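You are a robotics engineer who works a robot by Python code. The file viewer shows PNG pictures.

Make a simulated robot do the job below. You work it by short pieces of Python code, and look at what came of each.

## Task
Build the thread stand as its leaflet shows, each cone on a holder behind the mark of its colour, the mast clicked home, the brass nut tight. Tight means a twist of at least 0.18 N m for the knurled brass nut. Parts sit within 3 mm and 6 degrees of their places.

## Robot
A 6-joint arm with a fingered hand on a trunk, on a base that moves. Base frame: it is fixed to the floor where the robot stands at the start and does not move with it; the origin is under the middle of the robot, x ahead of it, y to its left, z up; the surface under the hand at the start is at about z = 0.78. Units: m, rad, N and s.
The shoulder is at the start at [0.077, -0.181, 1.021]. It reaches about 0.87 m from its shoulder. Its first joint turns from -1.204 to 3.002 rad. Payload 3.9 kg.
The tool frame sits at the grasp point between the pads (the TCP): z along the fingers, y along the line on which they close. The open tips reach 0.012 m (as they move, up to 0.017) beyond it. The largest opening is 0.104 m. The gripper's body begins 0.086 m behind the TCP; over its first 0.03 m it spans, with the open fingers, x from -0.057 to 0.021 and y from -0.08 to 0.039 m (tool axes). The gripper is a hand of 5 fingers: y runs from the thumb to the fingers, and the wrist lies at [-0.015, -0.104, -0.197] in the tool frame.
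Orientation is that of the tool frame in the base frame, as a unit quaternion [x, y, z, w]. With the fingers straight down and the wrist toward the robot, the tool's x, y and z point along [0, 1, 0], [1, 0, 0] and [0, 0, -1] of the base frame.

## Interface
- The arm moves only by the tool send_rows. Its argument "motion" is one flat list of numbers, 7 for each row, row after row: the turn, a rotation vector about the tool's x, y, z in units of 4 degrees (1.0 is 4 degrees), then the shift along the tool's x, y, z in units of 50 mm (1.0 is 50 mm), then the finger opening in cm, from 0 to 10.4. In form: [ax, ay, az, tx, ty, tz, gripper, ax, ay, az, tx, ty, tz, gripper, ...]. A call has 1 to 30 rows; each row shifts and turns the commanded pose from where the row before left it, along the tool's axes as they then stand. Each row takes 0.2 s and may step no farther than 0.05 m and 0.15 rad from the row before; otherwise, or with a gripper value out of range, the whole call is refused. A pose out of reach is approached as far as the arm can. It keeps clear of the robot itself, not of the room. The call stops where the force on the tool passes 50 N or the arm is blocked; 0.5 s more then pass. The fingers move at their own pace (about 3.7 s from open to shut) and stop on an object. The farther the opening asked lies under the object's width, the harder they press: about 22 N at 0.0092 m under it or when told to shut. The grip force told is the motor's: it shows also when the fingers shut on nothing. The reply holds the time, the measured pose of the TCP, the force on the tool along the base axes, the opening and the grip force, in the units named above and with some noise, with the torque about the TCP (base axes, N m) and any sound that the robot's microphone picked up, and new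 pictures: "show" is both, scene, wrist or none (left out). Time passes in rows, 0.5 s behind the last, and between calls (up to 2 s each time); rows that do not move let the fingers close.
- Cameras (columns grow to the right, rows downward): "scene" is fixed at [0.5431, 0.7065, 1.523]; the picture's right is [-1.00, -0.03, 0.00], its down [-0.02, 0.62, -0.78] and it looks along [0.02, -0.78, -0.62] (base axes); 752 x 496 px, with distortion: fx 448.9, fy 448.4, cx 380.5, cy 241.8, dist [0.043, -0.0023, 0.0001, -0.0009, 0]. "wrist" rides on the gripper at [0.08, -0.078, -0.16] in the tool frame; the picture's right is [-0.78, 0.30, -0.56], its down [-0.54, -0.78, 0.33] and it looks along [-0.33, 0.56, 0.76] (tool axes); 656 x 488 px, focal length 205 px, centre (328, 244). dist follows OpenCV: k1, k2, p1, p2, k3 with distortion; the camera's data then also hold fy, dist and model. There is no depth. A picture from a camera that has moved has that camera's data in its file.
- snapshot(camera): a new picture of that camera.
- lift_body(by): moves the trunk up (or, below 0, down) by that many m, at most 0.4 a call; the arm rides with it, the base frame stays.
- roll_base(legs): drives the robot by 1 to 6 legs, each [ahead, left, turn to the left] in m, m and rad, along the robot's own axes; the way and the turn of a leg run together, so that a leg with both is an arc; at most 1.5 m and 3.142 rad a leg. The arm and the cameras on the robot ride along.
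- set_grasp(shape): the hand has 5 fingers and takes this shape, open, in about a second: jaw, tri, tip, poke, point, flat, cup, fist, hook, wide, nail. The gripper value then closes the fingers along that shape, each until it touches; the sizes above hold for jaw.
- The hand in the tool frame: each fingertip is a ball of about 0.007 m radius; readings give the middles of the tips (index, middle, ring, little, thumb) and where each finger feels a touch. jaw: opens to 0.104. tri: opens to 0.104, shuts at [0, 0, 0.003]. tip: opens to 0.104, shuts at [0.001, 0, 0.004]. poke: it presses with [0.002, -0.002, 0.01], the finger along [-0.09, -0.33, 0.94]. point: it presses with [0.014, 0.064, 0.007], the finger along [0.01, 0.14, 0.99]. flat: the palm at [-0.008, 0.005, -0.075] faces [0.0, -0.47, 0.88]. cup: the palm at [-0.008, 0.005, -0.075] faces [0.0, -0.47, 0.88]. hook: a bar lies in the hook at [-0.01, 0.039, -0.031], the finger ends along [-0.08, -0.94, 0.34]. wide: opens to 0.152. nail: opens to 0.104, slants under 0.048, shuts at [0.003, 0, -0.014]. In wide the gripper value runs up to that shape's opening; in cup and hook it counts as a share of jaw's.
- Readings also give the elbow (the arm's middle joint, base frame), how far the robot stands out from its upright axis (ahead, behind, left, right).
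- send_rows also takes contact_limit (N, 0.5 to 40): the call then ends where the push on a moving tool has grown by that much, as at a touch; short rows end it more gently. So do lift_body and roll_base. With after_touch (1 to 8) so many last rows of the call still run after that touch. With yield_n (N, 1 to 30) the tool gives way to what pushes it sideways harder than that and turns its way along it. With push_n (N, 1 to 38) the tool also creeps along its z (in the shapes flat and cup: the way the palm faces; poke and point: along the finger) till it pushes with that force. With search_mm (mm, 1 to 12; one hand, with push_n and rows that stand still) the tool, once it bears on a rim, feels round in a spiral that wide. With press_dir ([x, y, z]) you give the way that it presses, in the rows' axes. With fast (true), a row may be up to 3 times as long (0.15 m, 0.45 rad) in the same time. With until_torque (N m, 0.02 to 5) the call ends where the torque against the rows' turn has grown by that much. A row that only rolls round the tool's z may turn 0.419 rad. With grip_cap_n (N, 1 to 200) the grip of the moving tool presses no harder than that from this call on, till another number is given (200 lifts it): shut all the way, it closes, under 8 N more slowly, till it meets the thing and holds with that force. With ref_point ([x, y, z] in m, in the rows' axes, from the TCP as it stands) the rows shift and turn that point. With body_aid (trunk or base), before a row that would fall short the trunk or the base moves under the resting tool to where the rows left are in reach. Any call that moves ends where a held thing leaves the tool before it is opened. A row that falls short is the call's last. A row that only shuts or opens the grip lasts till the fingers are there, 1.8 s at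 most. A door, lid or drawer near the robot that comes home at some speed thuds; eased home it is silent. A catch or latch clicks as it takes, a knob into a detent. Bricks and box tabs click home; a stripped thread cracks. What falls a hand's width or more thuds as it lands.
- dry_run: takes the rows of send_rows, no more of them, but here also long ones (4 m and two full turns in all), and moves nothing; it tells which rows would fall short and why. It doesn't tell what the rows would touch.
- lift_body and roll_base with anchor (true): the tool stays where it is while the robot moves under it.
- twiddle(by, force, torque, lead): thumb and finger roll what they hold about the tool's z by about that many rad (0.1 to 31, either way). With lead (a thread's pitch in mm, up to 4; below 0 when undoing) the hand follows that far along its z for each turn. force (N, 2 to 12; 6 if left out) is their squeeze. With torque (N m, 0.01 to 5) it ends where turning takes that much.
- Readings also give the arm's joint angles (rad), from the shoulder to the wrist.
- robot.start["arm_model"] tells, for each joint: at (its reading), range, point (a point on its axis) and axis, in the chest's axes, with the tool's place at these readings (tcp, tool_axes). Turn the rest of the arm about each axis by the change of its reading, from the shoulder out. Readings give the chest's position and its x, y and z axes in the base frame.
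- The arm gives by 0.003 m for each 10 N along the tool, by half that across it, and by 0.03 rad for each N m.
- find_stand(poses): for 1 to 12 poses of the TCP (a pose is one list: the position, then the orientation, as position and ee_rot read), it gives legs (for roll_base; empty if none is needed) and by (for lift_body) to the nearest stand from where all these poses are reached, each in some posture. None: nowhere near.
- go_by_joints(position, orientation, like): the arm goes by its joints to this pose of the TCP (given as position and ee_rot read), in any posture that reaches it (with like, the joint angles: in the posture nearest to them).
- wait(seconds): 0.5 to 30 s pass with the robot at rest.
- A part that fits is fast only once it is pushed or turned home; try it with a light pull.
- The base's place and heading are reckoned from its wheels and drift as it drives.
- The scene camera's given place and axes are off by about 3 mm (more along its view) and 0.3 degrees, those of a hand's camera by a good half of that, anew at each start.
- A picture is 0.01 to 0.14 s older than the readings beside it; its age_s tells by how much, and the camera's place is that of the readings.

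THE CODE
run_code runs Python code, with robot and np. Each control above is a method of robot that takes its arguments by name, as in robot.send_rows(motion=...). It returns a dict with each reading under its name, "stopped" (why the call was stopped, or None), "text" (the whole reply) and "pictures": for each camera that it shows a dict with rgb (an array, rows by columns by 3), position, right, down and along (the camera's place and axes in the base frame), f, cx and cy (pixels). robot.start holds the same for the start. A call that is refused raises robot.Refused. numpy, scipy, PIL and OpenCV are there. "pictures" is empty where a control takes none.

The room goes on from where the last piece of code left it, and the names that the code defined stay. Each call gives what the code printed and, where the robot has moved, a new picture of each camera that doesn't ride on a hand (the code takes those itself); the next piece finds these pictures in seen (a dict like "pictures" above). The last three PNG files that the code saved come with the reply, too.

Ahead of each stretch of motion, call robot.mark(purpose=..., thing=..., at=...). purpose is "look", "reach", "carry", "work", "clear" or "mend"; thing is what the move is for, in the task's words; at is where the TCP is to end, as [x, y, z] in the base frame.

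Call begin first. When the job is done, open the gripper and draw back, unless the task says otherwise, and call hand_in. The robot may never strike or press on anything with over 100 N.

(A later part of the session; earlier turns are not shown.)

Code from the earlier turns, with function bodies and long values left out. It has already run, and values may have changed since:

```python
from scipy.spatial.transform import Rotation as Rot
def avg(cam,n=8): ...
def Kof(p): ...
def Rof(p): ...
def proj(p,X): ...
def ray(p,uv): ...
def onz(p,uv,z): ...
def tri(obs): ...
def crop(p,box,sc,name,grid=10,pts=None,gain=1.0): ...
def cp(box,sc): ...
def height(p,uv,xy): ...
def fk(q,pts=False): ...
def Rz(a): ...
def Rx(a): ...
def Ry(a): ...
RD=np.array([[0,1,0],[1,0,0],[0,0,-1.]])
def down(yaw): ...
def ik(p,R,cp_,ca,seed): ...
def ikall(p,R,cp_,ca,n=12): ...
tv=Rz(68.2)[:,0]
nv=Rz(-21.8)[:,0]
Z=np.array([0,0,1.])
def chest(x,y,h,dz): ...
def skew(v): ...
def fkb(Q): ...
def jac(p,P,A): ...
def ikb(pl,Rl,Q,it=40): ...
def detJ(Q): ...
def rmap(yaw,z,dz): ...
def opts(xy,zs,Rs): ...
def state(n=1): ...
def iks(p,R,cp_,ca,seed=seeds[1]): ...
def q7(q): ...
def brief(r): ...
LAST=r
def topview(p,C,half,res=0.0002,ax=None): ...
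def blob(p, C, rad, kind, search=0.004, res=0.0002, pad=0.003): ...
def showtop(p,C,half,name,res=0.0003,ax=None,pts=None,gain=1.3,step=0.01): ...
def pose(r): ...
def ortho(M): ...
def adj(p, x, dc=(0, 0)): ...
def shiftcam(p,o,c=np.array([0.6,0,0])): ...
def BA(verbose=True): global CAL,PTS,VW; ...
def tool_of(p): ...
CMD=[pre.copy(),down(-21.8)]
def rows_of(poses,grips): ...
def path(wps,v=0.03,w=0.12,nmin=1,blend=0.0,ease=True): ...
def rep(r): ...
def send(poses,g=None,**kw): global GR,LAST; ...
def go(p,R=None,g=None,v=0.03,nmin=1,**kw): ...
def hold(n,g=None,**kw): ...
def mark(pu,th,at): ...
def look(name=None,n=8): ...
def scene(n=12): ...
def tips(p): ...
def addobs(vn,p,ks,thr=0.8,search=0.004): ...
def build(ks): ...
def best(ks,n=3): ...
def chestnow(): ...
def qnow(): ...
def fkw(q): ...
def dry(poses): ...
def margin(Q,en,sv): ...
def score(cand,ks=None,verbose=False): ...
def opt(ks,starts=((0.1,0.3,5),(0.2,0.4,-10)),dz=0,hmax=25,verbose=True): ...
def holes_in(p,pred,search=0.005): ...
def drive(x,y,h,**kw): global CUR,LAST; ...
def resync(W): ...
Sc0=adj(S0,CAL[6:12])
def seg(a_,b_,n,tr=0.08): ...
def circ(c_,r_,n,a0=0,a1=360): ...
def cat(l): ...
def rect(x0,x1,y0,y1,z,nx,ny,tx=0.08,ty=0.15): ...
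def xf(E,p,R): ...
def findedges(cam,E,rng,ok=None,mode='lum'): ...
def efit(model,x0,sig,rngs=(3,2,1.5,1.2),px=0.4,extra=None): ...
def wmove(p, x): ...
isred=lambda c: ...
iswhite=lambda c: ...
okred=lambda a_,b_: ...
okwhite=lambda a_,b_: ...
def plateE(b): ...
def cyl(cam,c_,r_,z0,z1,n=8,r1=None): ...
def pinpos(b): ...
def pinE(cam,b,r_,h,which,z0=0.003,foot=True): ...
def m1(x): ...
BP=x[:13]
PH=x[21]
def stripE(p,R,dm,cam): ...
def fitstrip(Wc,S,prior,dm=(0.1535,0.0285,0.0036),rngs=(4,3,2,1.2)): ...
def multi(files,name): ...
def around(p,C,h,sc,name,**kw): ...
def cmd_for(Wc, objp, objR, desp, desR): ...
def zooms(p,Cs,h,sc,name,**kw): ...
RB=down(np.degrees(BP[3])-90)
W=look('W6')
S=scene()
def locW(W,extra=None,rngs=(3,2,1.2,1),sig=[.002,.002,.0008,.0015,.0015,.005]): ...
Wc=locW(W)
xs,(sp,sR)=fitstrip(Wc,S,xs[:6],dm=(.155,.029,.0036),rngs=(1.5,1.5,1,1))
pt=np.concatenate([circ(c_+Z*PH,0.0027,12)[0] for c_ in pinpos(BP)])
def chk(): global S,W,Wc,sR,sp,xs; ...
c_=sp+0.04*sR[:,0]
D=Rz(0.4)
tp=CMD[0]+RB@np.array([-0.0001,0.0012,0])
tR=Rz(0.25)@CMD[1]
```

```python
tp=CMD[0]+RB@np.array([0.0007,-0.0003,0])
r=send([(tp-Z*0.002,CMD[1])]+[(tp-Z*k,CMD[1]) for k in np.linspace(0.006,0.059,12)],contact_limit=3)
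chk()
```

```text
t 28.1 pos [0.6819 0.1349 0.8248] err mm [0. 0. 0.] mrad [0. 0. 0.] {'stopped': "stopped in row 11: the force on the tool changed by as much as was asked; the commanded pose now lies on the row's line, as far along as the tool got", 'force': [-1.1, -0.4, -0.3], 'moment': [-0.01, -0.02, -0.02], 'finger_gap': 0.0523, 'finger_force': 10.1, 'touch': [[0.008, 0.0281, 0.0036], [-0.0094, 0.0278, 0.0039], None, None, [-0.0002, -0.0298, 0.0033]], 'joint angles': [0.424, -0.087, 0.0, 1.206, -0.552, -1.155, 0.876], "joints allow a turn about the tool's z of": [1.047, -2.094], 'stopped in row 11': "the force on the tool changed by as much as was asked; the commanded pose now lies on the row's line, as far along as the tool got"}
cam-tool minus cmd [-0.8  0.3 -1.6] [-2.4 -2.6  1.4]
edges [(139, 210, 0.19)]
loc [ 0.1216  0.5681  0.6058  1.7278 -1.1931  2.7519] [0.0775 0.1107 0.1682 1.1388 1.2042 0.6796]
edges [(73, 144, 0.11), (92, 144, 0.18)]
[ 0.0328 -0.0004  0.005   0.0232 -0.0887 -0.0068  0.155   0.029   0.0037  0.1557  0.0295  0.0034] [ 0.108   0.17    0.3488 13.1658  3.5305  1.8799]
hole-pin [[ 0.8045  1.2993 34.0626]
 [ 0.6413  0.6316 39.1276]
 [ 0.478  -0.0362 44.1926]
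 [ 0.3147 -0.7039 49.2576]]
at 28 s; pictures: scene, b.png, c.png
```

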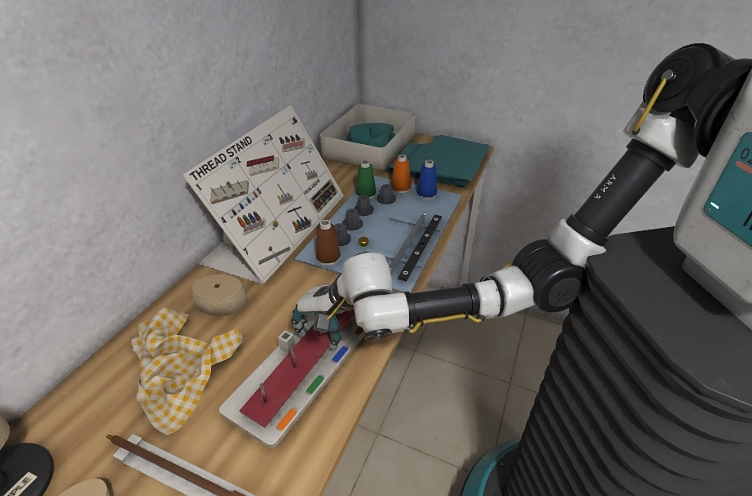

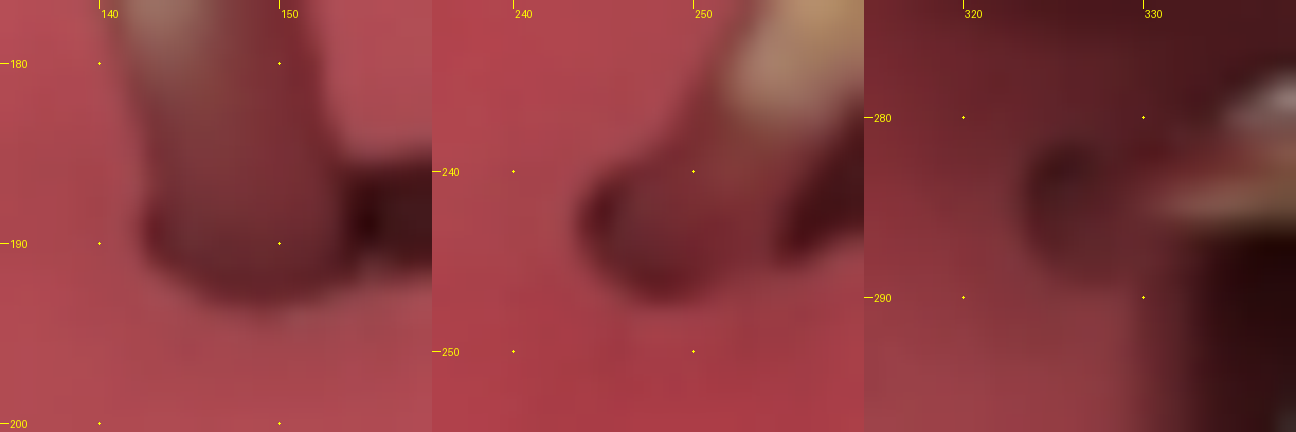

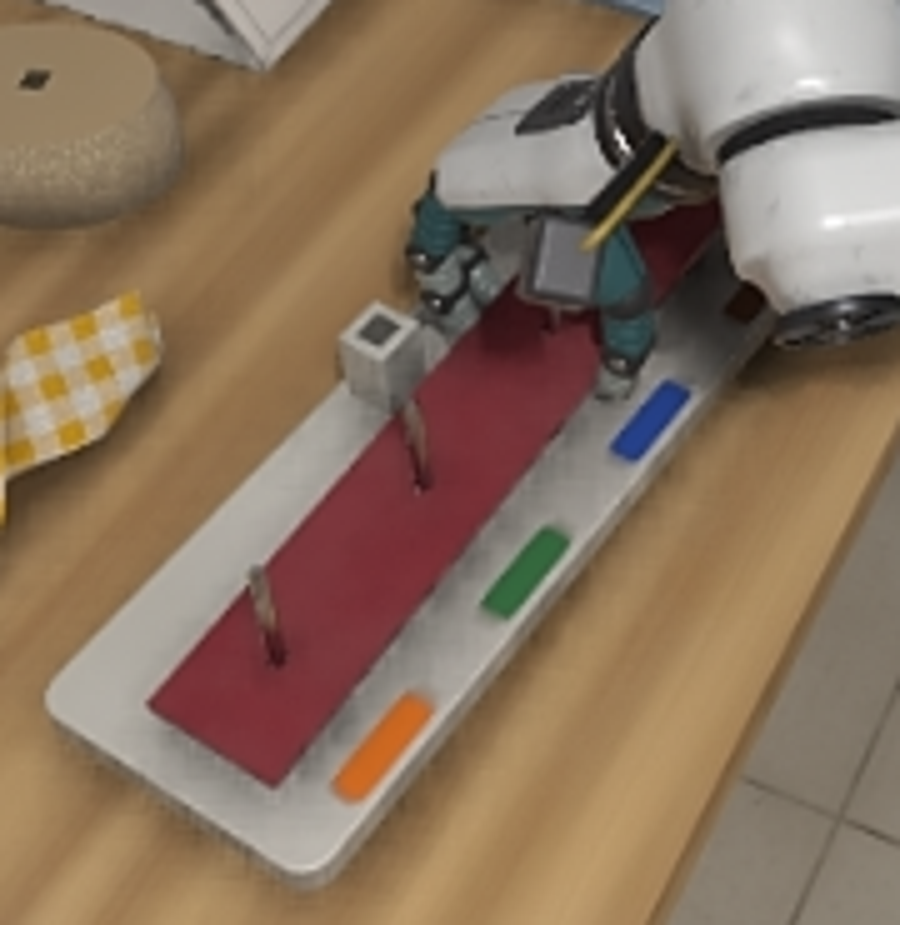

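```python
def platemoved(S):
    def m(x): b=BP.copy();b[[0,1,3]]+=x;return [(S,plateE(b),okwhite)]
    x,sd=efit(m,np.zeros(3),[.003,.003,.02],(3,2,1.2,1));print('plate moved',x*1000,sd*1000);return x
platemoved(S);platemoved(Sc0)
crop(Wc,(240,190,400,350),7,'a.png',pts=np.r_[pt,tips(Wc)],gain=1.6)
```

```text
edges [(138, 210, 0.1)]
plate moved [ 0.2599  0.4221 -0.9296] [0.114  0.1247 1.3481]
edges [(177, 210, 0.1)]
plate moved [ 0.3083  0.4742 -1.0092] [0.0949 0.1127 0.9364]
at 28 s; pictures: a.png
```

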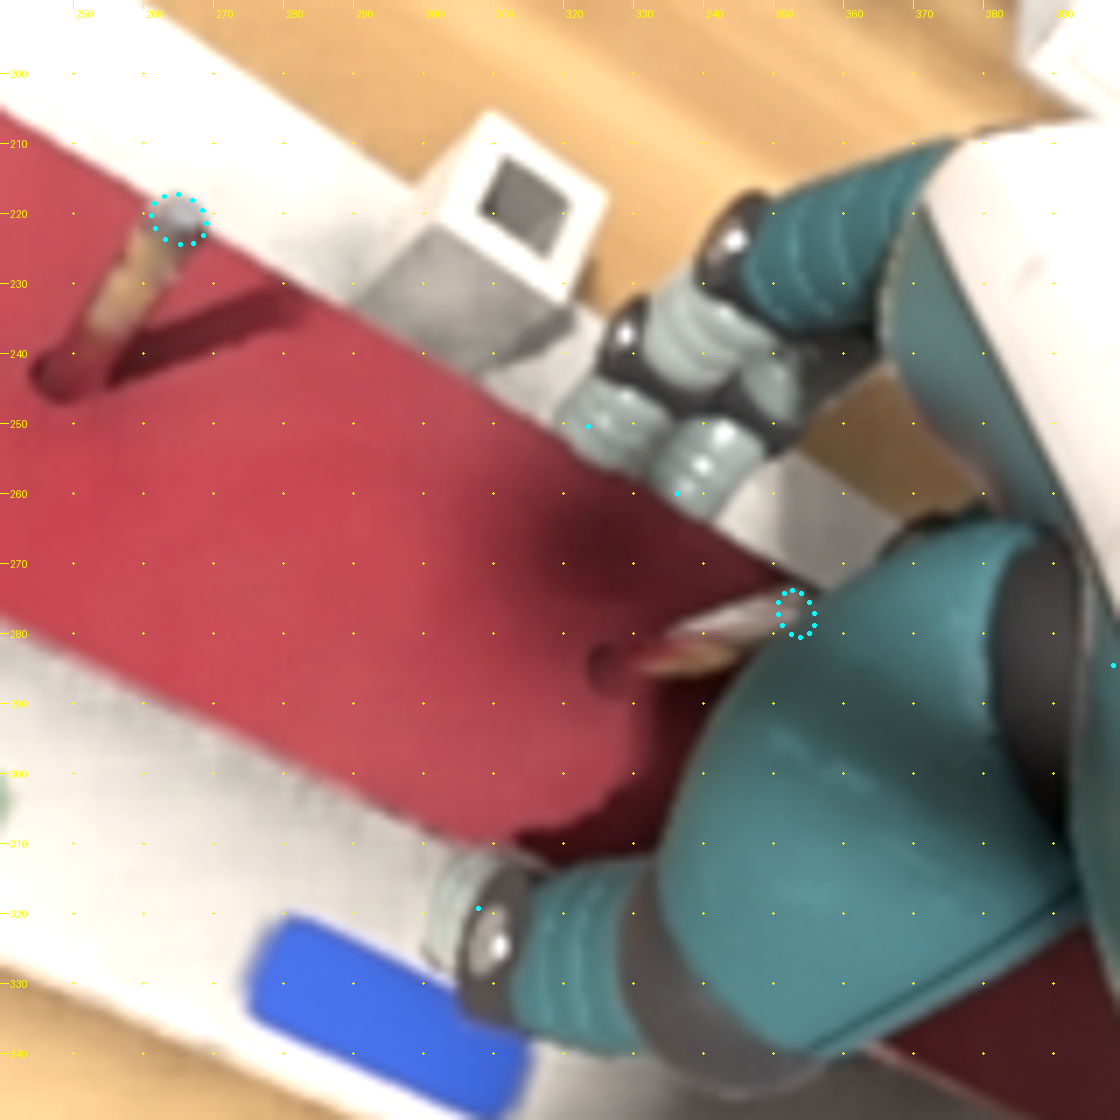

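```python
tp=CMD[0]+RB@np.array([-0.0006,-0.0006,0]);tR=Rz(-0.45)@CMD[1]@Ry(1.0)
r=send([(tp-Z*0.0005,tR)]+[(tp-Z*k,tR) for k in np.linspace(0.003,0.0175,6)],contact_limit=3.5)
chk()
```

```text
t 29.8 pos [0.6808 0.1337 0.8088] err mm [-0.3 -1.   1.5] mrad [-0.1 -1.   0.6] {'stopped': None, 'force': [0.3, -0.2, 2.3], 'moment': [-0.04, 0.0, 0.01], 'finger_gap': 0.052, 'finger_force': 9.9, 'touch': [[0.0088, 0.0272, 0.0033], [-0.009, 0.0289, 0.0053], None, None, [0.0, -0.03, 0.003]], 'joint angles': [0.414, -0.082, 0.0, 1.168, -0.55, -1.107, 0.918], "joints allow a turn about the tool's z of": [1.047, -2.094]}
cam-tool minus cmd [0.4 0.1 0.9] [ 1.3 -2.6 -0.7]
edges [(130, 210, 0.2)]
loc [-1.2867  1.4785 -0.4926  1.8695  0.0572  4.0046] [0.0776 0.1016 0.1605 1.0812 1.2204 0.7123]
edges [(95, 144, 0.14), (95, 144, 0.11)]
[ 0.0329 -0.0002  0.0041  0.0177 -0.0362 -0.0097  0.1548  0.0292  0.0035  0.1555  0.0296  0.0034] [0.0915 0.1343 0.2117 6.295  1.7944 1.0796]
hole-pin [[ 0.6537 -0.211  57.4031]
 [ 0.65   -0.3981 56.6557]
 [ 0.6463 -0.5852 55.9083]
 [ 0.6426 -0.7723 55.1609]]
at 30 s; pictures: scene, b.png, c.png
```

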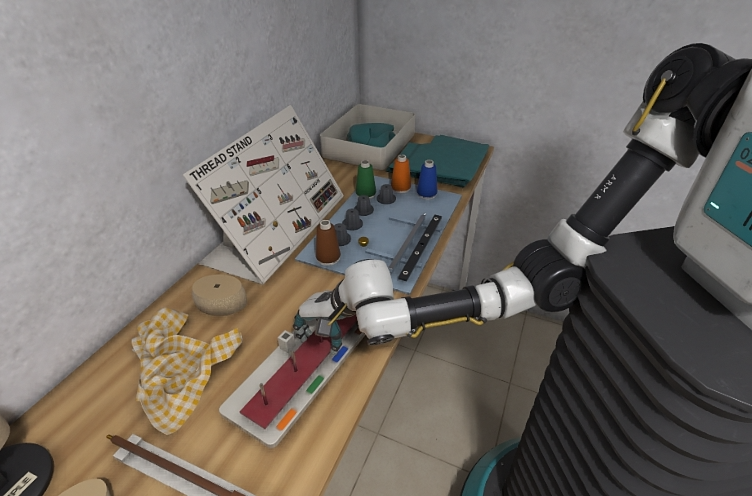

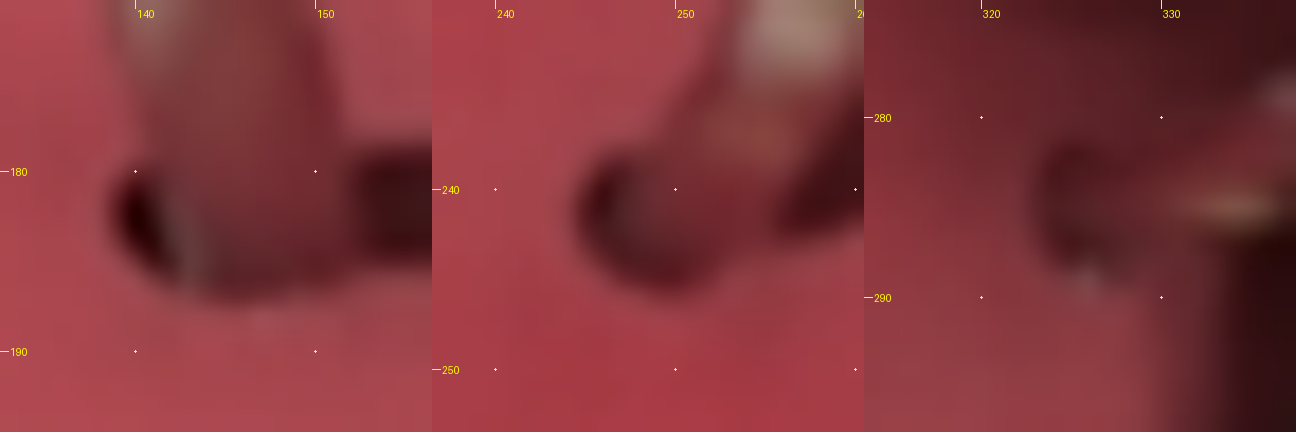

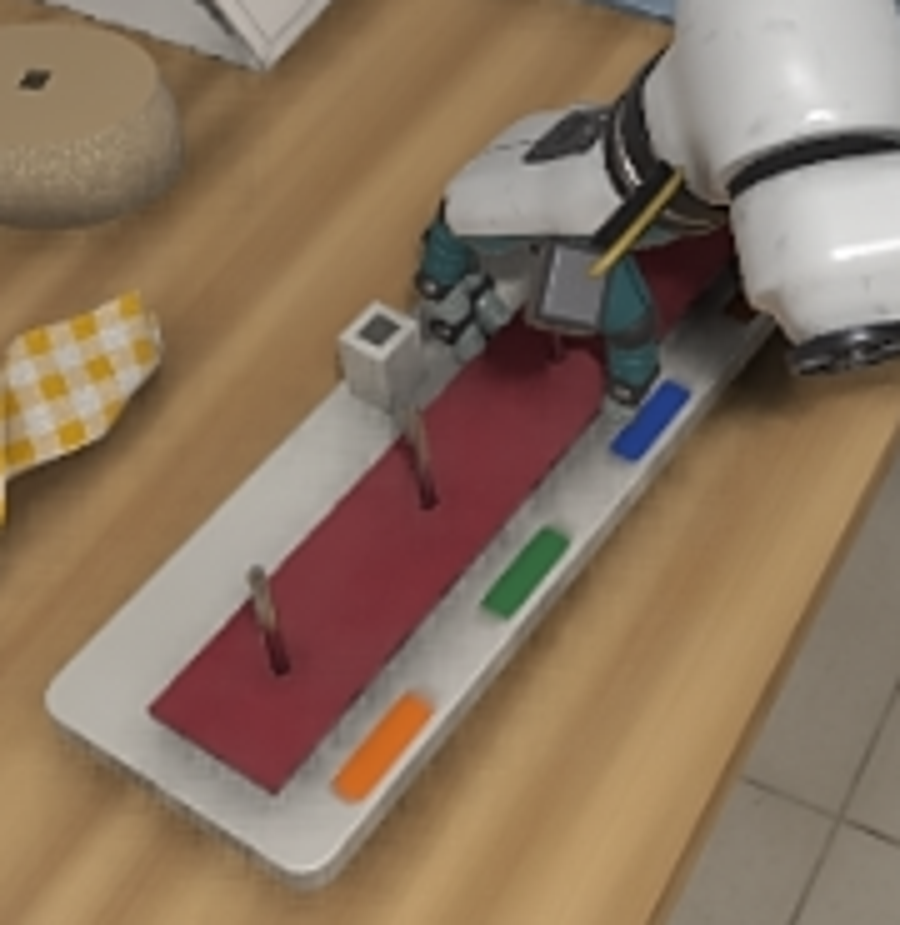

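```python
up=CMD[0]+Z*0.11
mark('clear','felt strip',up)
r=hold(1,g=6.4)
ps=path([(up,CMD[1])],v=0.03)
r=send(ps)
W=look('W7');S=scene();S7=S;W7=locW(W)
crop(W7,(100,120,420,400),4,'a.png',pts=pt,grid=0)
H1=PTS['ho1']
mark('reach','cone holder',H1-Z*0.004)
ps=path([(np.r_[H1[:2]-0.03*nv[:2]+0.06*tv[:2],0.935],down(-25)),(np.r_[H1[:2],0.93],down(-22)),(H1+Z*0.04,down(-22))],v=0.04,blend=0.02);print(dry(ps))
r=send(ps,g=4.6)
W=look('W8')
crop(W,(180,140,420,380),5,'b.png',pts=np.r_[[H1],tips(W)],gain=1.6)
crop(scene(),(210,270,390,455),5,'c.png',grid=0)
```

```text
t 30.9 pos [0.6807 0.1337 0.8086] err mm [-0.4 -1.   1.3] mrad [ 0.9 -2.8  0.6] {'stopped': None, 'force': [0.0, 1.0, 1.5], 'mean force': [-0.13, -0.17, 0.74], 'moment': [-0.02, 0.04, 0.01], 'finger_gap': 0.0649, 'finger_force': 0.1, 'touch': [None, [-0.0137, 0.0392, 0.0117], None, None, None], 'joint angles': [0.414, -0.082, 0.0, 1.166, -0.55, -1.107, 0.918], "joints allow a turn about the tool's z of": [1.047, -2.094]}
t 32.5 pos [0.6806 0.137  0.9178] err mm [-0.5  2.3  0.5] mrad [-0.1 -1.   0.6] {'stopped': None, 'force': [-0.3, -0.2, 0.4], 'moment': [-0.02, -0.01, 0.01], 'finger_gap': 0.0645, 'finger_force': 0.1, 'joint angles': [0.476, -0.106, 0.0, 1.447, -0.517, -1.408, 0.745], "joints allow a turn about the tool's z of": [1.571, -2.618]}
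cam-tool minus cmd [ 0.9  1.6 -0.3] [ 0.3 -1.9  0.6]
edges [(177, 210, 0.1)]
loc [-1.3004  1.033   0.0336  1.4585 -0.2631  3.5334] [0.1698 0.1965 0.2122 1.2599 1.3152 0.5594]
ok
t 35.8 pos [ 0.675  -0.2291  0.8671] err mm [ 0.3 -1.9 -0.3] mrad [ 2.2 -3.3 -0.3] {'stopped': None, 'force': [0.4, 0.4, 0.9], 'moment': [-0.01, 0.04, -0.04], 'finger_gap': 0.0452, 'finger_force': 0.0, 'joint angles': [0.286, 0.744, 0.0, 1.21, 0.44, -0.976, 0.454], "joints allow a turn about the tool's z of": [1.396, -0.873]}
cam-tool minus cmd [-1.  -0.8 -0.5] [ 1.8 -3.2  2.6]
at 36 s; pictures: scene, a.png, b.png, c.png
```

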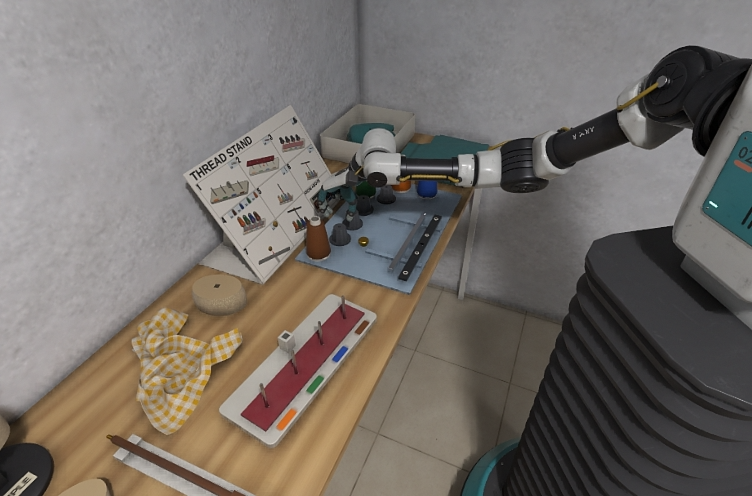

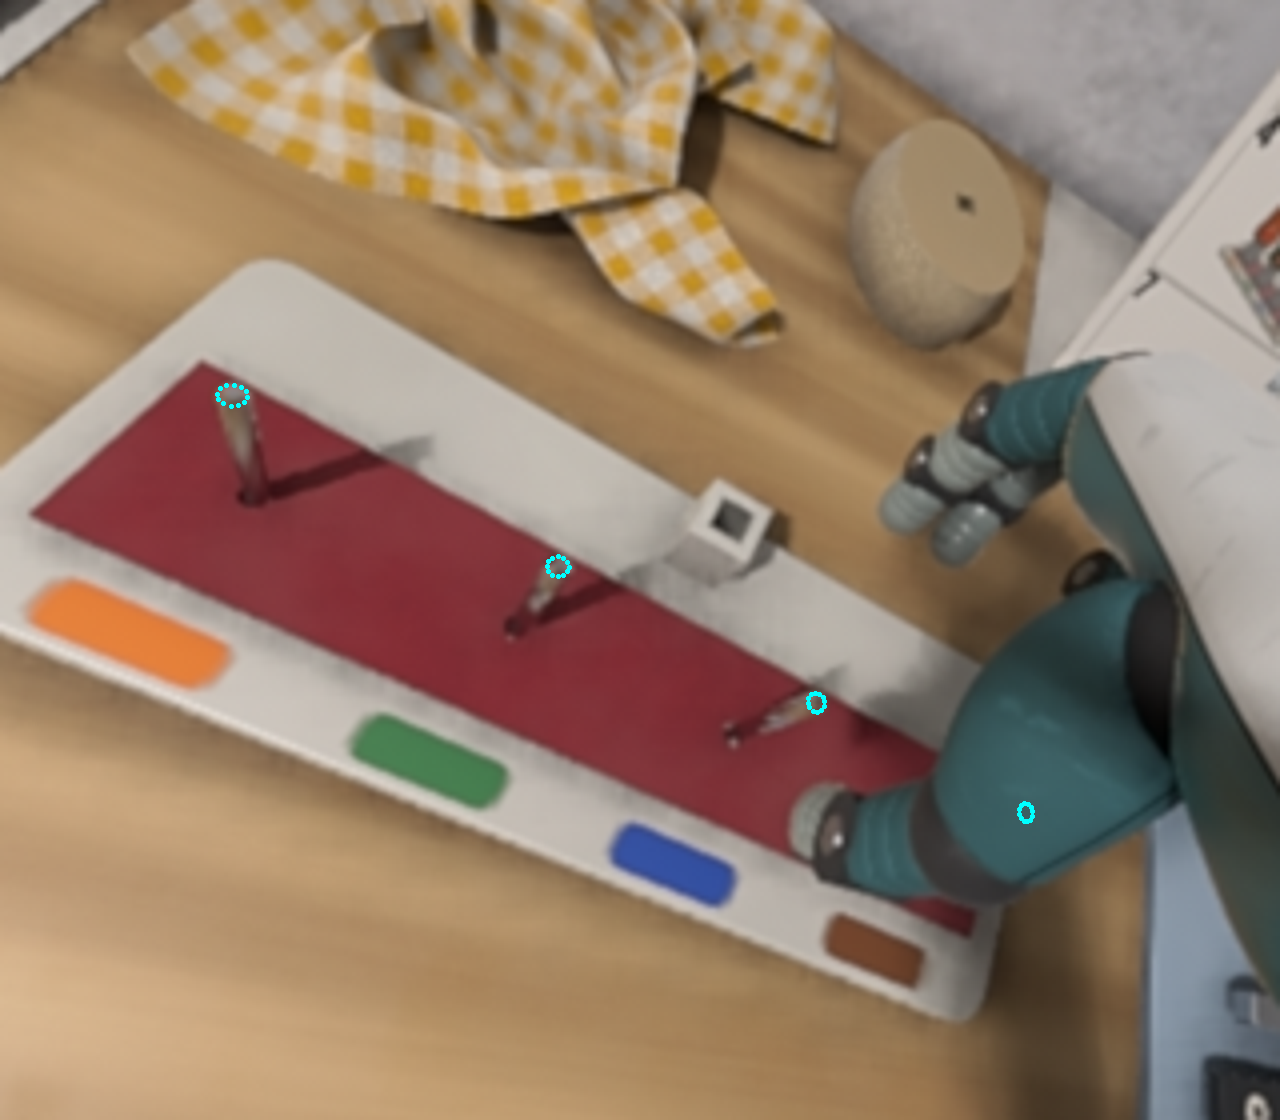

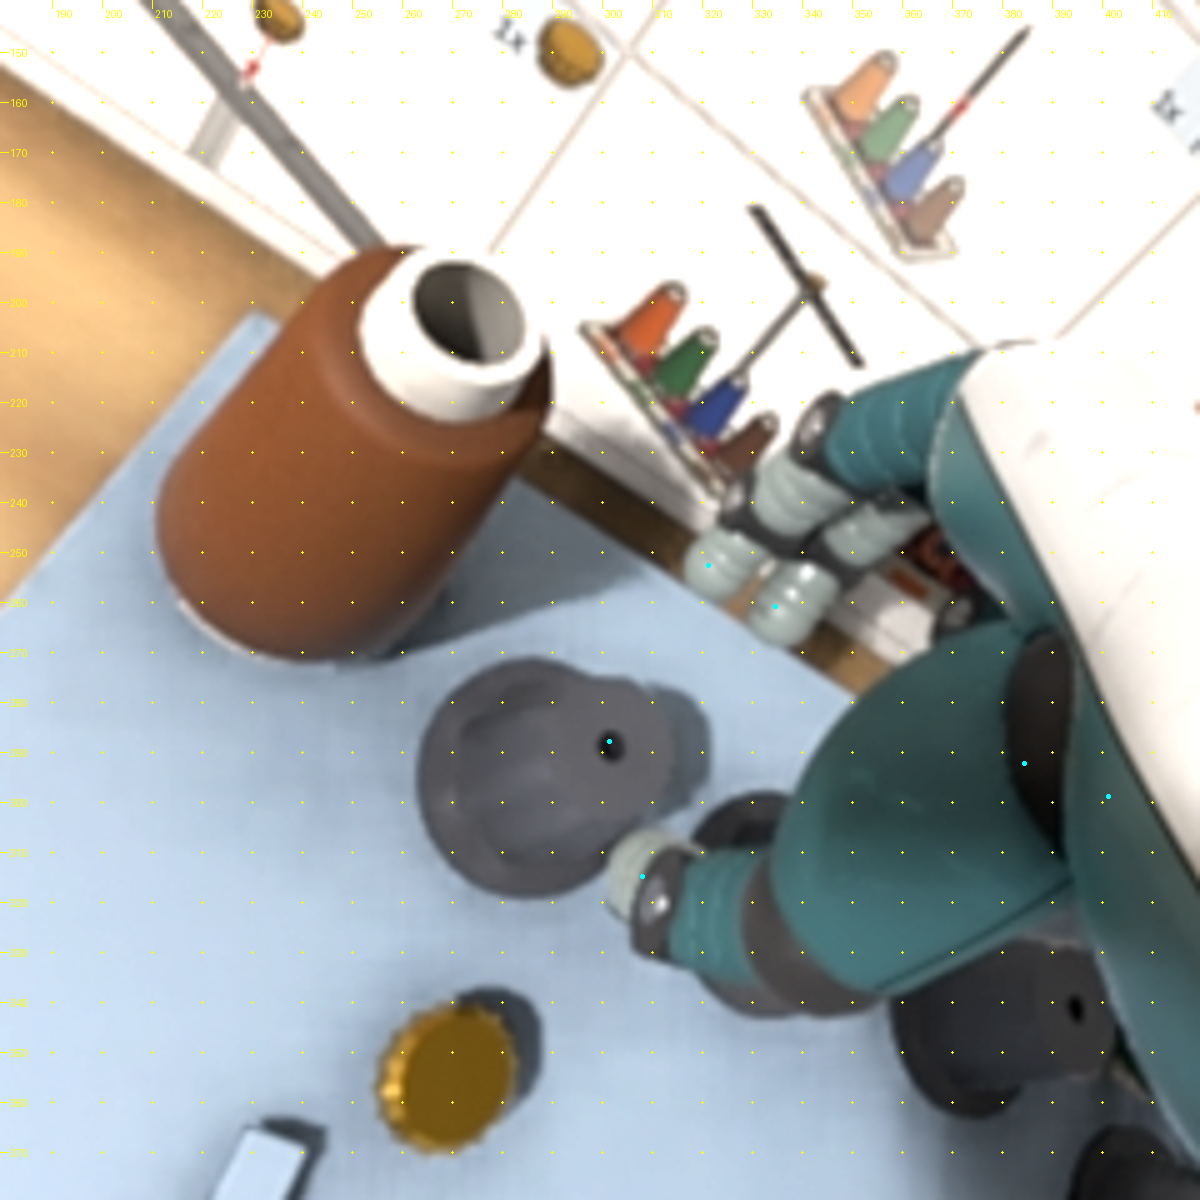

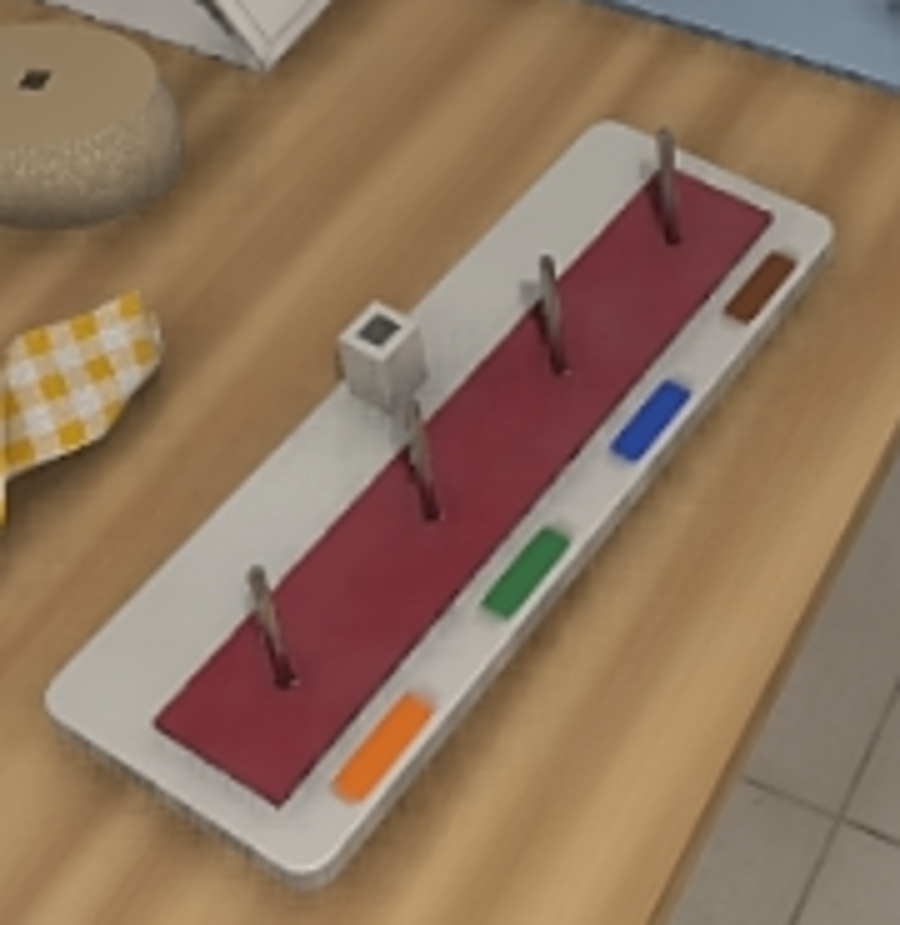

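```python
print(np.array([p for p,R in ps]))
print(r['text'])
S=scene();W8=avg('wrist',8);W8['tool']=tool_of(W8);W8['r']=LAST;W8=adj(W8,CAL[:6],CAL[12:14])
for i,s_ in enumerate((S7,S)): crop(s_,(285,185,375,275),7,'/tmp/t%d.bmp'%i)
multi(['/tmp/t0.bmp','/tmp/t1.bmp'],'a.png')
crop(W8,(0,0,656,488),2,'b.png',grid=20,pts=[PTS[k] for k in PTS])
cp_,ca=chestnow();q=np.array([0.476,-0.106,1.447,-0.517,-1.408,0.745])
for p,R in ps:
    q,en,sv=iks(p,R,cp_,ca,q);print(q.round(2),round(sv,3))
```

```text
[[ 0.6801  0.1117  0.9187]
 [ 0.6792  0.0872  0.9201]
 [ 0.6781  0.0602  0.9218]
 [ 0.6768  0.0299  0.9236]
 [ 0.6755 -0.0037  0.9256]
 [ 0.674  -0.0399  0.9278]
 [ 0.6725 -0.0776  0.93  ]
 [ 0.6709 -0.1152  0.9323]
 [ 0.6697 -0.1514  0.9342]
 [ 0.6711 -0.1849  0.9332]
 [ 0.6736 -0.2139  0.9298]
 [ 0.6746 -0.2266  0.9145]
 [ 0.6747 -0.2272  0.8905]
 [ 0.6747 -0.2272  0.8674]]
time_s: 35.8
position: [0.675, -0.2291, 0.8671]
ee_rot: [0.829, 0.559, 0.002, 0.0]
force: [0.4, 0.4, 0.9]
moment: [-0.01, 0.04, -0.04]
finger_gap: 0.0452
finger_force: 0.0
shape: tri
fingertips: [[0.0092, 0.0296, 0.0046], [-0.0084, 0.0304, 0.0047], [-0.0252, -0.0074, -0.0551], [-0.0363, -0.0083, -0.0615], [0.0001, -0.0316, 0.0035]]
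joint angles: [0.286, 0.744, 0.0, 1.21, 0.44, -0.976, 0.454]
elbow: [0.2655, -0.1208, 1.0728]
joints allow a turn about the tool's z of: [1.396, -0.873]
trunk travel left (down, up): [-0.401, 0.056]
robot x, y, heading: [0.0698, 0.2528, 0.224]
stands out: [0.533, 0.306, 0.284, 0.671]
chest position: [0.044, 0.2416, 1.299]
chest axes: [[0.9738, 0.2271, -0.01], [-0.2271, 0.9739, 0.0041], [0.0107, -0.0017, 0.9999]]
[ 0.47 -0.05  1.47 -0.45 -1.41  0.73] 0.106
[ 0.45  0.01  1.5  -0.39 -1.42  0.7 ] 0.106
[ 0.43  0.09  1.53 -0.31 -1.43  0.69] 0.105
[ 0.41  0.17  1.56 -0.23 -1.44  0.68] 0.104
[ 0.39  0.26  1.58 -0.13 -1.43  0.67] 0.101
[ 0.36  0.37  1.58 -0.02 -1.42  0.67] 0.098
[ 0.33  0.48  1.58  0.09 -1.39  0.67] 0.093
[ 0.31  0.59  1.56  0.2  -1.34  0.66] 0.087
[ 0.28  0.68  1.52  0.3  -1.28  0.65] 0.081
[ 0.28  0.76  1.46  0.39 -1.21  0.6 ] 0.076
[ 0.29  0.81  1.37  0.47 -1.14  0.53] 0.072
[ 0.3   0.8   1.3   0.48 -1.08  0.48] 0.071
[ 0.3   0.76  1.24  0.46 -1.03  0.45] 0.073
[ 0.32  0.73  1.17  0.43 -0.97  0.43] 0.072
at 36 s; pictures: a.png, b.png
```

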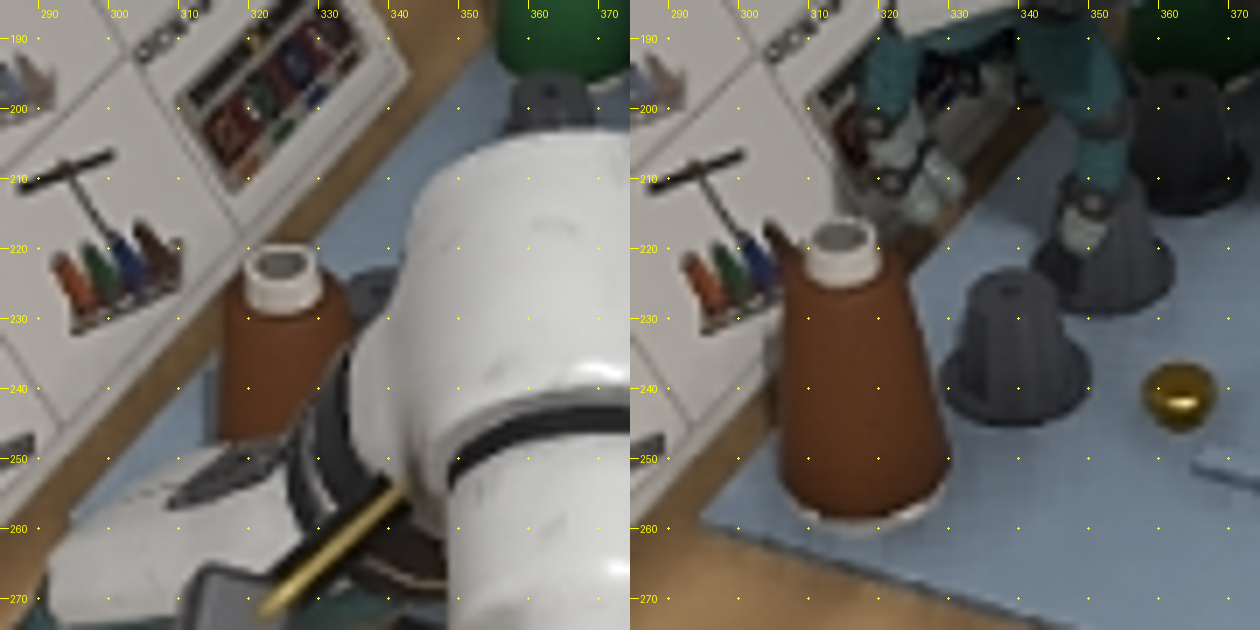

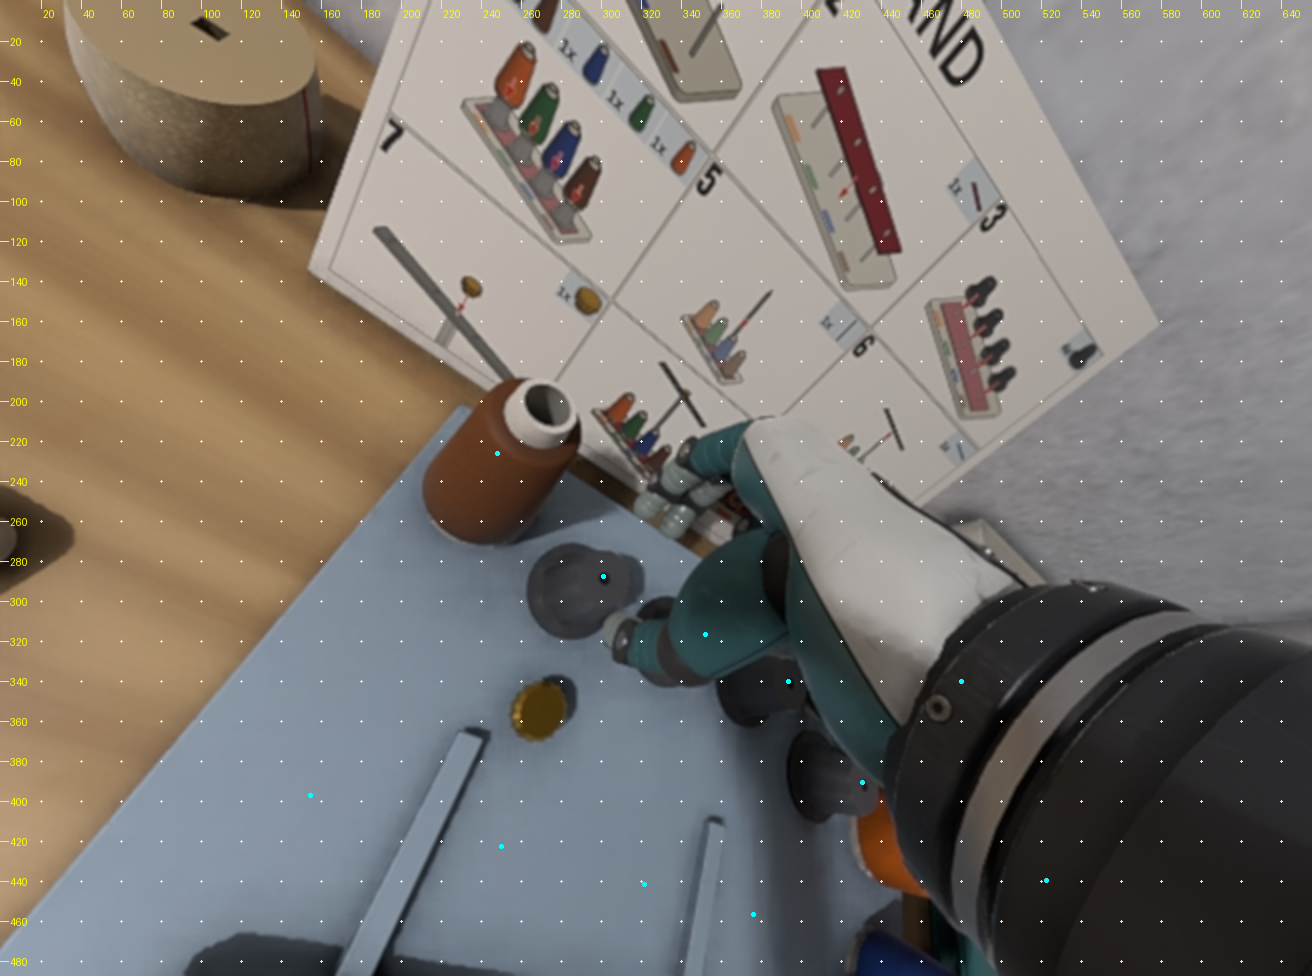

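```python
X,rs=tri([(S,cp((285,185),7)(840-630,237)),(W8,cp((180,140),5)(469,312))]);print(X,rs,X-PTS['brown'])
PTS['brown']=np.r_[X[:2],PTS['brown'][2]]
isgrey=lambda c:(c.max(1)<1.3*c.min(1))&(c[:,2]>=0.97*c[:,0])
okhold=lambda a_,b_:isgrey(a_)&(a_.mean(1)<110)
def holderE(cam,p,R,dm,parts='fht'):
    # p: top centre, R: z up; dm: flange r, flange top depth, total height, top r, hole r
    c_=(cam['position']-p)@R;a_=np.degrees(np.arctan2(c_[1],c_[0]));l=[]
    if 'f' in parts: l+=[circ((0,0,-dm[2]),dm[0],24,a_-80,a_+80),circ((0,0,-dm[1]),dm[0],7,a_+95,a_+130),circ((0,0,-dm[1]),dm[0],7,a_-130,a_-95)]
    if 'h' in parts: l+=[circ((0,0,0),dm[4],16)]
    if 't' in parts: l+=[circ((0,0,0),dm[3],20,a_+95,a_+265)]
    return xf(cat(l),p,R)
HD=np.array([0.026,0.041,0.044,0.0145,0.003]);I3=np.eye(3)
W3c=VW['W3'];W2c=VW['W2']
def m(x):
    p=x[:3];dm=x[3:8];W_=wmove(W8,np.r_[x[8:10],0,0,0,0]);p2=x[10:13]
    return [(W_,holderE(W_,p,I3,dm),okhold),(W3c,holderE(W3c,p,I3,dm),okhold),(W2c,holderE(W2c,p,I3,dm),okhold),(S,holderE(S,p,I3,dm),okhold),(W3c,holderE(W3c,p2,I3,dm),okhold),(Sc0,holderE(Sc0,p2,I3,dm),okhold)]
x,sd=efit(m,np.r_[H1,HD,0,0,PTS['ho2']],[.001]*3+[.002]*5+[.002]*2+[.001]*3);print(x,sd*1000);HD=x[3:8];H1=x[:3]
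M=m(x)
for i in (0,1): around(M[i][0],H1-Z*.02,40,7,'/tmp/t%d.bmp'%i,pts=M[i][1][0],gain=1.7,grid=0)
around(S,H1-Z*.02,16,17,'/tmp/t2.bmp',pts=M[3][1][0],gain=1.7,grid=0)
multi(['/tmp/t%d.bmp'%i for i in range(3)],'a.png');W8c=M[0][0]
```

```text
[ 0.7234 -0.1666  0.8946] [array([0.07, 0.07]), array([ 0.17, -0.26])] [ 0.026  -0.0156 -0.0004]
edges [(67, 74, 0.1), (69, 74, 0.1), (66, 74, 0.12), (74, 74, 0.12), (71, 74, 0.1), (64, 74, 0.09)]
[ 0.6747 -0.2273  0.8273  0.0287  0.0379  0.042   0.0155  0.0029  0.001   0.0003  0.647  -0.2971  0.8271] [0.1644 0.0977 0.1932 0.0994 0.2999 0.2273 0.1034 0.0759 0.1595 0.1231 0.2059 0.2141 0.2488]
at 36 s; pictures: a.png
```

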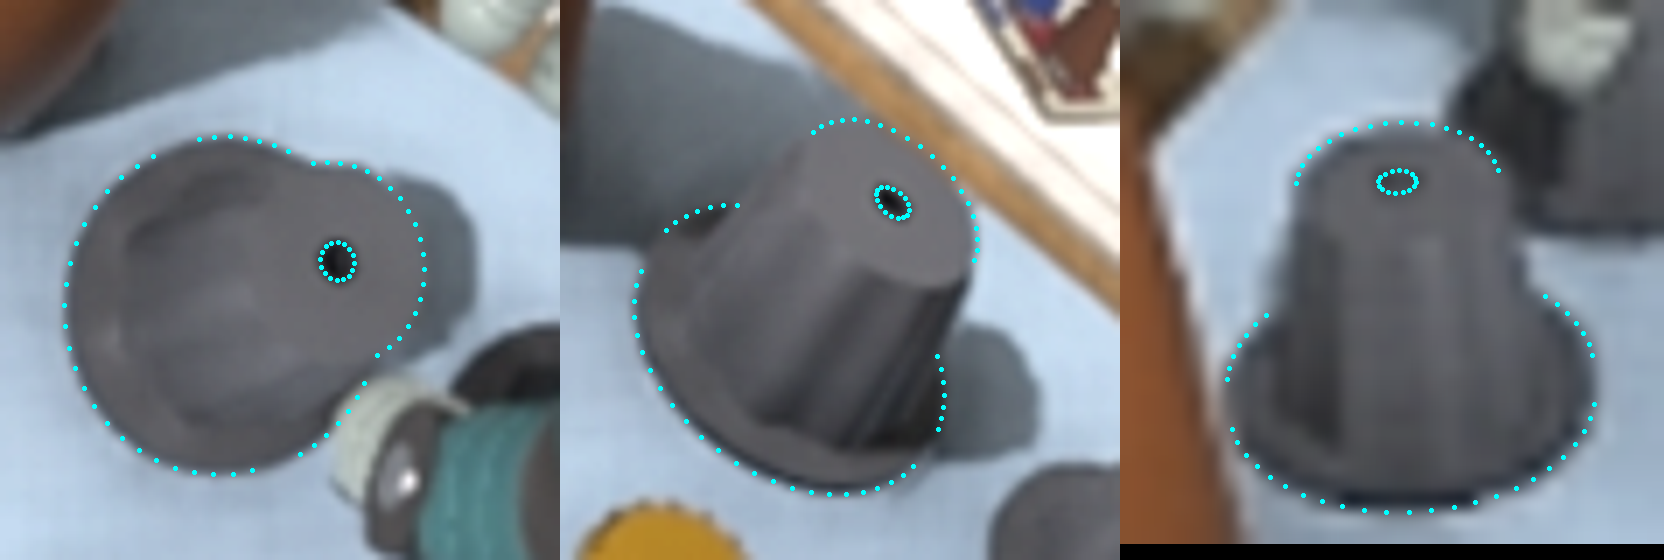

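```python
def fitholder(Wc,S,prior,sig=(.002,.002,.001,.04,.04),rngs=(4,2.5,1.5,1.2),name='a.png',parts='fht'):
    t_,R_=Wc['tool']
    def ps(x): return t_+R_@x[:3],R_@Rot.from_rotvec([x[3],x[4],0]).as_matrix()@RD
    def m(x):
        p,R=ps(x);return [(Wc,holderE(Wc,p,R,HD,parts),okhold,'rgb')]+([(S,holderE(S,p,R,HD,'fh'),okhold)] if S else [])
    x,sd=efit(m,prior,sig,rngs);print('holder in tool',x*1000,sd*1000);p,R=ps(x);M=m(x)
    around(Wc,p-Z*.02,50,6,'/tmp/t0.bmp',pts=M[0][1][0],gain=1.5,grid=0);fs=['/tmp/t0.bmp']
    if S: around(S,p-Z*.02,30,10,'/tmp/t1.bmp',pts=M[1][1][0],gain=1.5,grid=0);fs.append('/tmp/t1.bmp')
    multi(fs,name);return x,p,R
def grab_holder(Wc,H,dz=0.008):
    tp=CMD[0]+(H-Z*dz-Wc['tool'][0])-CMD[1]@np.array([0.0003,0.0007,0])
    r=send(path([(tp+Z*0.02,CMD[1]),(tp,CMD[1])],v=0.014))
    r=hold(2,g=2.4,grip_cap_n=10);print(r['fingertips'])
    return look()
Wg=grab_holder(W8c,H1)
xh,hp,hR=fitholder(Wg,None,[0,0.001,-0.008,0,0],name='a.png')
```

```text
t 37.3 pos [ 0.6738 -0.2257  0.8207] err mm [-0.2  1.2  0.9] mrad [ 2.2 -3.3 -0.3] {'stopped': None, 'force': [0.2, -0.4, 0.3], 'moment': [0.01, -0.01, 0.02], 'finger_gap': 0.0452, 'finger_force': 0.1, 'joint angles': [0.323, 0.667, 0.0, 1.054, 0.393, -0.853, 0.401], "joints allow a turn about the tool's z of": [1.222, -0.698]}
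t 38.9 pos [ 0.6735 -0.226   0.8209] err mm [-0.5  0.9  1.1] mrad [ 3.4 -5.  -0.3] {'stopped': None, 'force': [-0.2, -0.3, 1.0], 'mean force': [-0.04, -0.08, 0.3], 'moment': [0.0, 0.0, -0.02], 'finger_gap': 0.031, 'finger_force': 8.2, 'touch': [[0.007, 0.0174, 0.0052], [-0.0063, 0.0179, 0.0042], None, None, [0.0014, -0.0186, 0.0039]], 'joint angles': [0.321, 0.668, 0.0, 1.054, 0.393, -0.853, 0.403], "joints allow a turn about the tool's z of": [1.222, -0.698]}
[[0.0087, 0.0224, 0.004], [-0.0084, 0.0237, 0.0034], [-0.025, -0.0069, -0.0626], [-0.0362, -0.0074, -0.0678], [0.0005, -0.0245, 0.0031]]
cam-tool minus cmd [ 0.1  1.8 -0.7] [ 1.9 -4.1  1.7]
edges [(64, 74, 0.1)]
holder in tool [-1.2938  1.3046 -8.2279 -0.3931 -9.6238] [0.302  0.2865 0.4509 5.3573 6.6284]
at 39 s; pictures: scene, a.png
```

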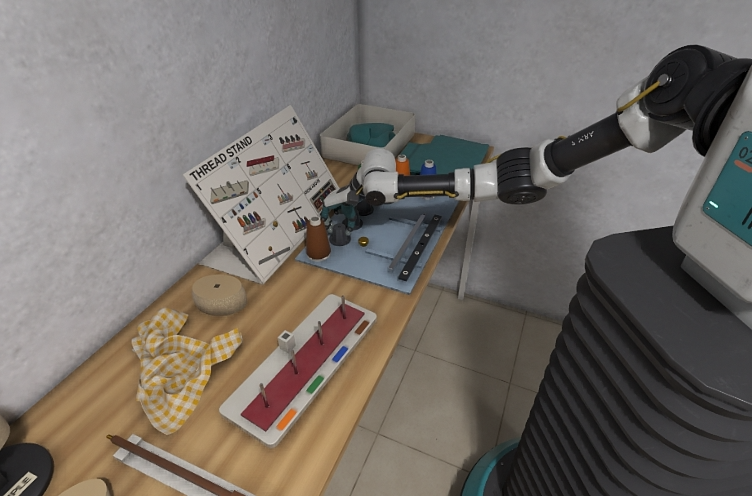

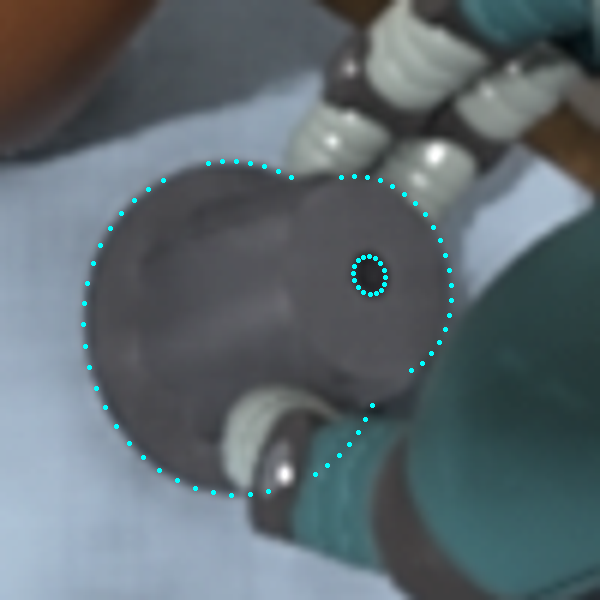

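```python
PINS=pinpos(BP)+Z*PH
def tcp_for(target,R,off): return np.array(target)-R@off
def hoff(x): return x[:3]+Rot.from_rotvec([x[3],x[4],0]).as_matrix()@np.array([0,0,HD[2]])
DRIFT=np.array([-0.0005,0.001,0])
R4=down(15);tp=tcp_for(PINS[3]+Z*0.008,R4,hoff(xh))-DRIFT
mark('carry','cone holder',tp-Z*0.072)
c0=CMD[0]
ps=path([(c0+Z*0.06,CMD[1]),([0.63,-0.17,0.96],down(-20)),([0.66,0.05,0.96],down(-5)),(np.r_[tp[:2],0.95],R4),(tp,R4)],v=0.035,blend=0.03);print(len(ps),dry(ps[::2]+ps[-1:]))
r=send(ps)
W=look('W9');S=scene();Wc=locW(W)
xh,hp,hR=fitholder(Wc,S,xh)
def herr(i): 
    b_=hp-hR[:,2]*HD[2];print('bottom-pin',(b_-PINS[i])*1000,'top-pin',(hp-PINS[i])*1000,'axis',hR[:,2]);return b_
herr(3)
crop(Wc,(180,140,500,488),3,'b.png',pts=np.r_[plateE(BP)[0],pinE(Wc,BP,.0027,PH,range(4),0.006,False)[0]],grid=0)
```

```text
25 ok
t 44.4 pos [0.7554 0.2674 0.9063] err mm [ 0.8 -1.5  3.1] mrad [-2.1 -6.  -6.4] {'stopped': None, 'force': [-0.5, -0.1, -0.2], 'moment': [0.0, -0.02, -0.02], 'finger_gap': 0.0315, 'finger_force': 10.2, 'touch': [[0.0061, 0.0181, 0.0041], [-0.0079, 0.0175, 0.0036], None, None, [0.0001, -0.0183, 0.0033]], 'joint angles': [0.757, -0.164, 0.0, 0.988, -0.171, -1.091, 0.072], "joints allow a turn about the tool's z of": [1.047, -0.873]}
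cam-tool minus cmd [ 1.  -0.9  3.6] [-0.4 -7.4 -5.3]
edges [(134, 210, 0.1)]
loc [-2.7279  0.4925 -1.709   0.3212  0.0463  4.7664] [0.1828 0.1782 0.2431 1.3475 1.4021 0.8285]
edges [(47, 74, 0.21), (40, 54, 0.19)]
holder in tool [ -2.1482   2.1036  -7.5522  14.7611 -28.4265] [0.2546 0.2098 0.3412 5.4472 6.6028]
bottom-pin [-0.3797 -2.9307  9.2279] top-pin [-0.3961 -1.6135 51.2155] axis [-0.0004  0.0314  0.9995]
at 44 s; pictures: scene, a.png, b.png
```

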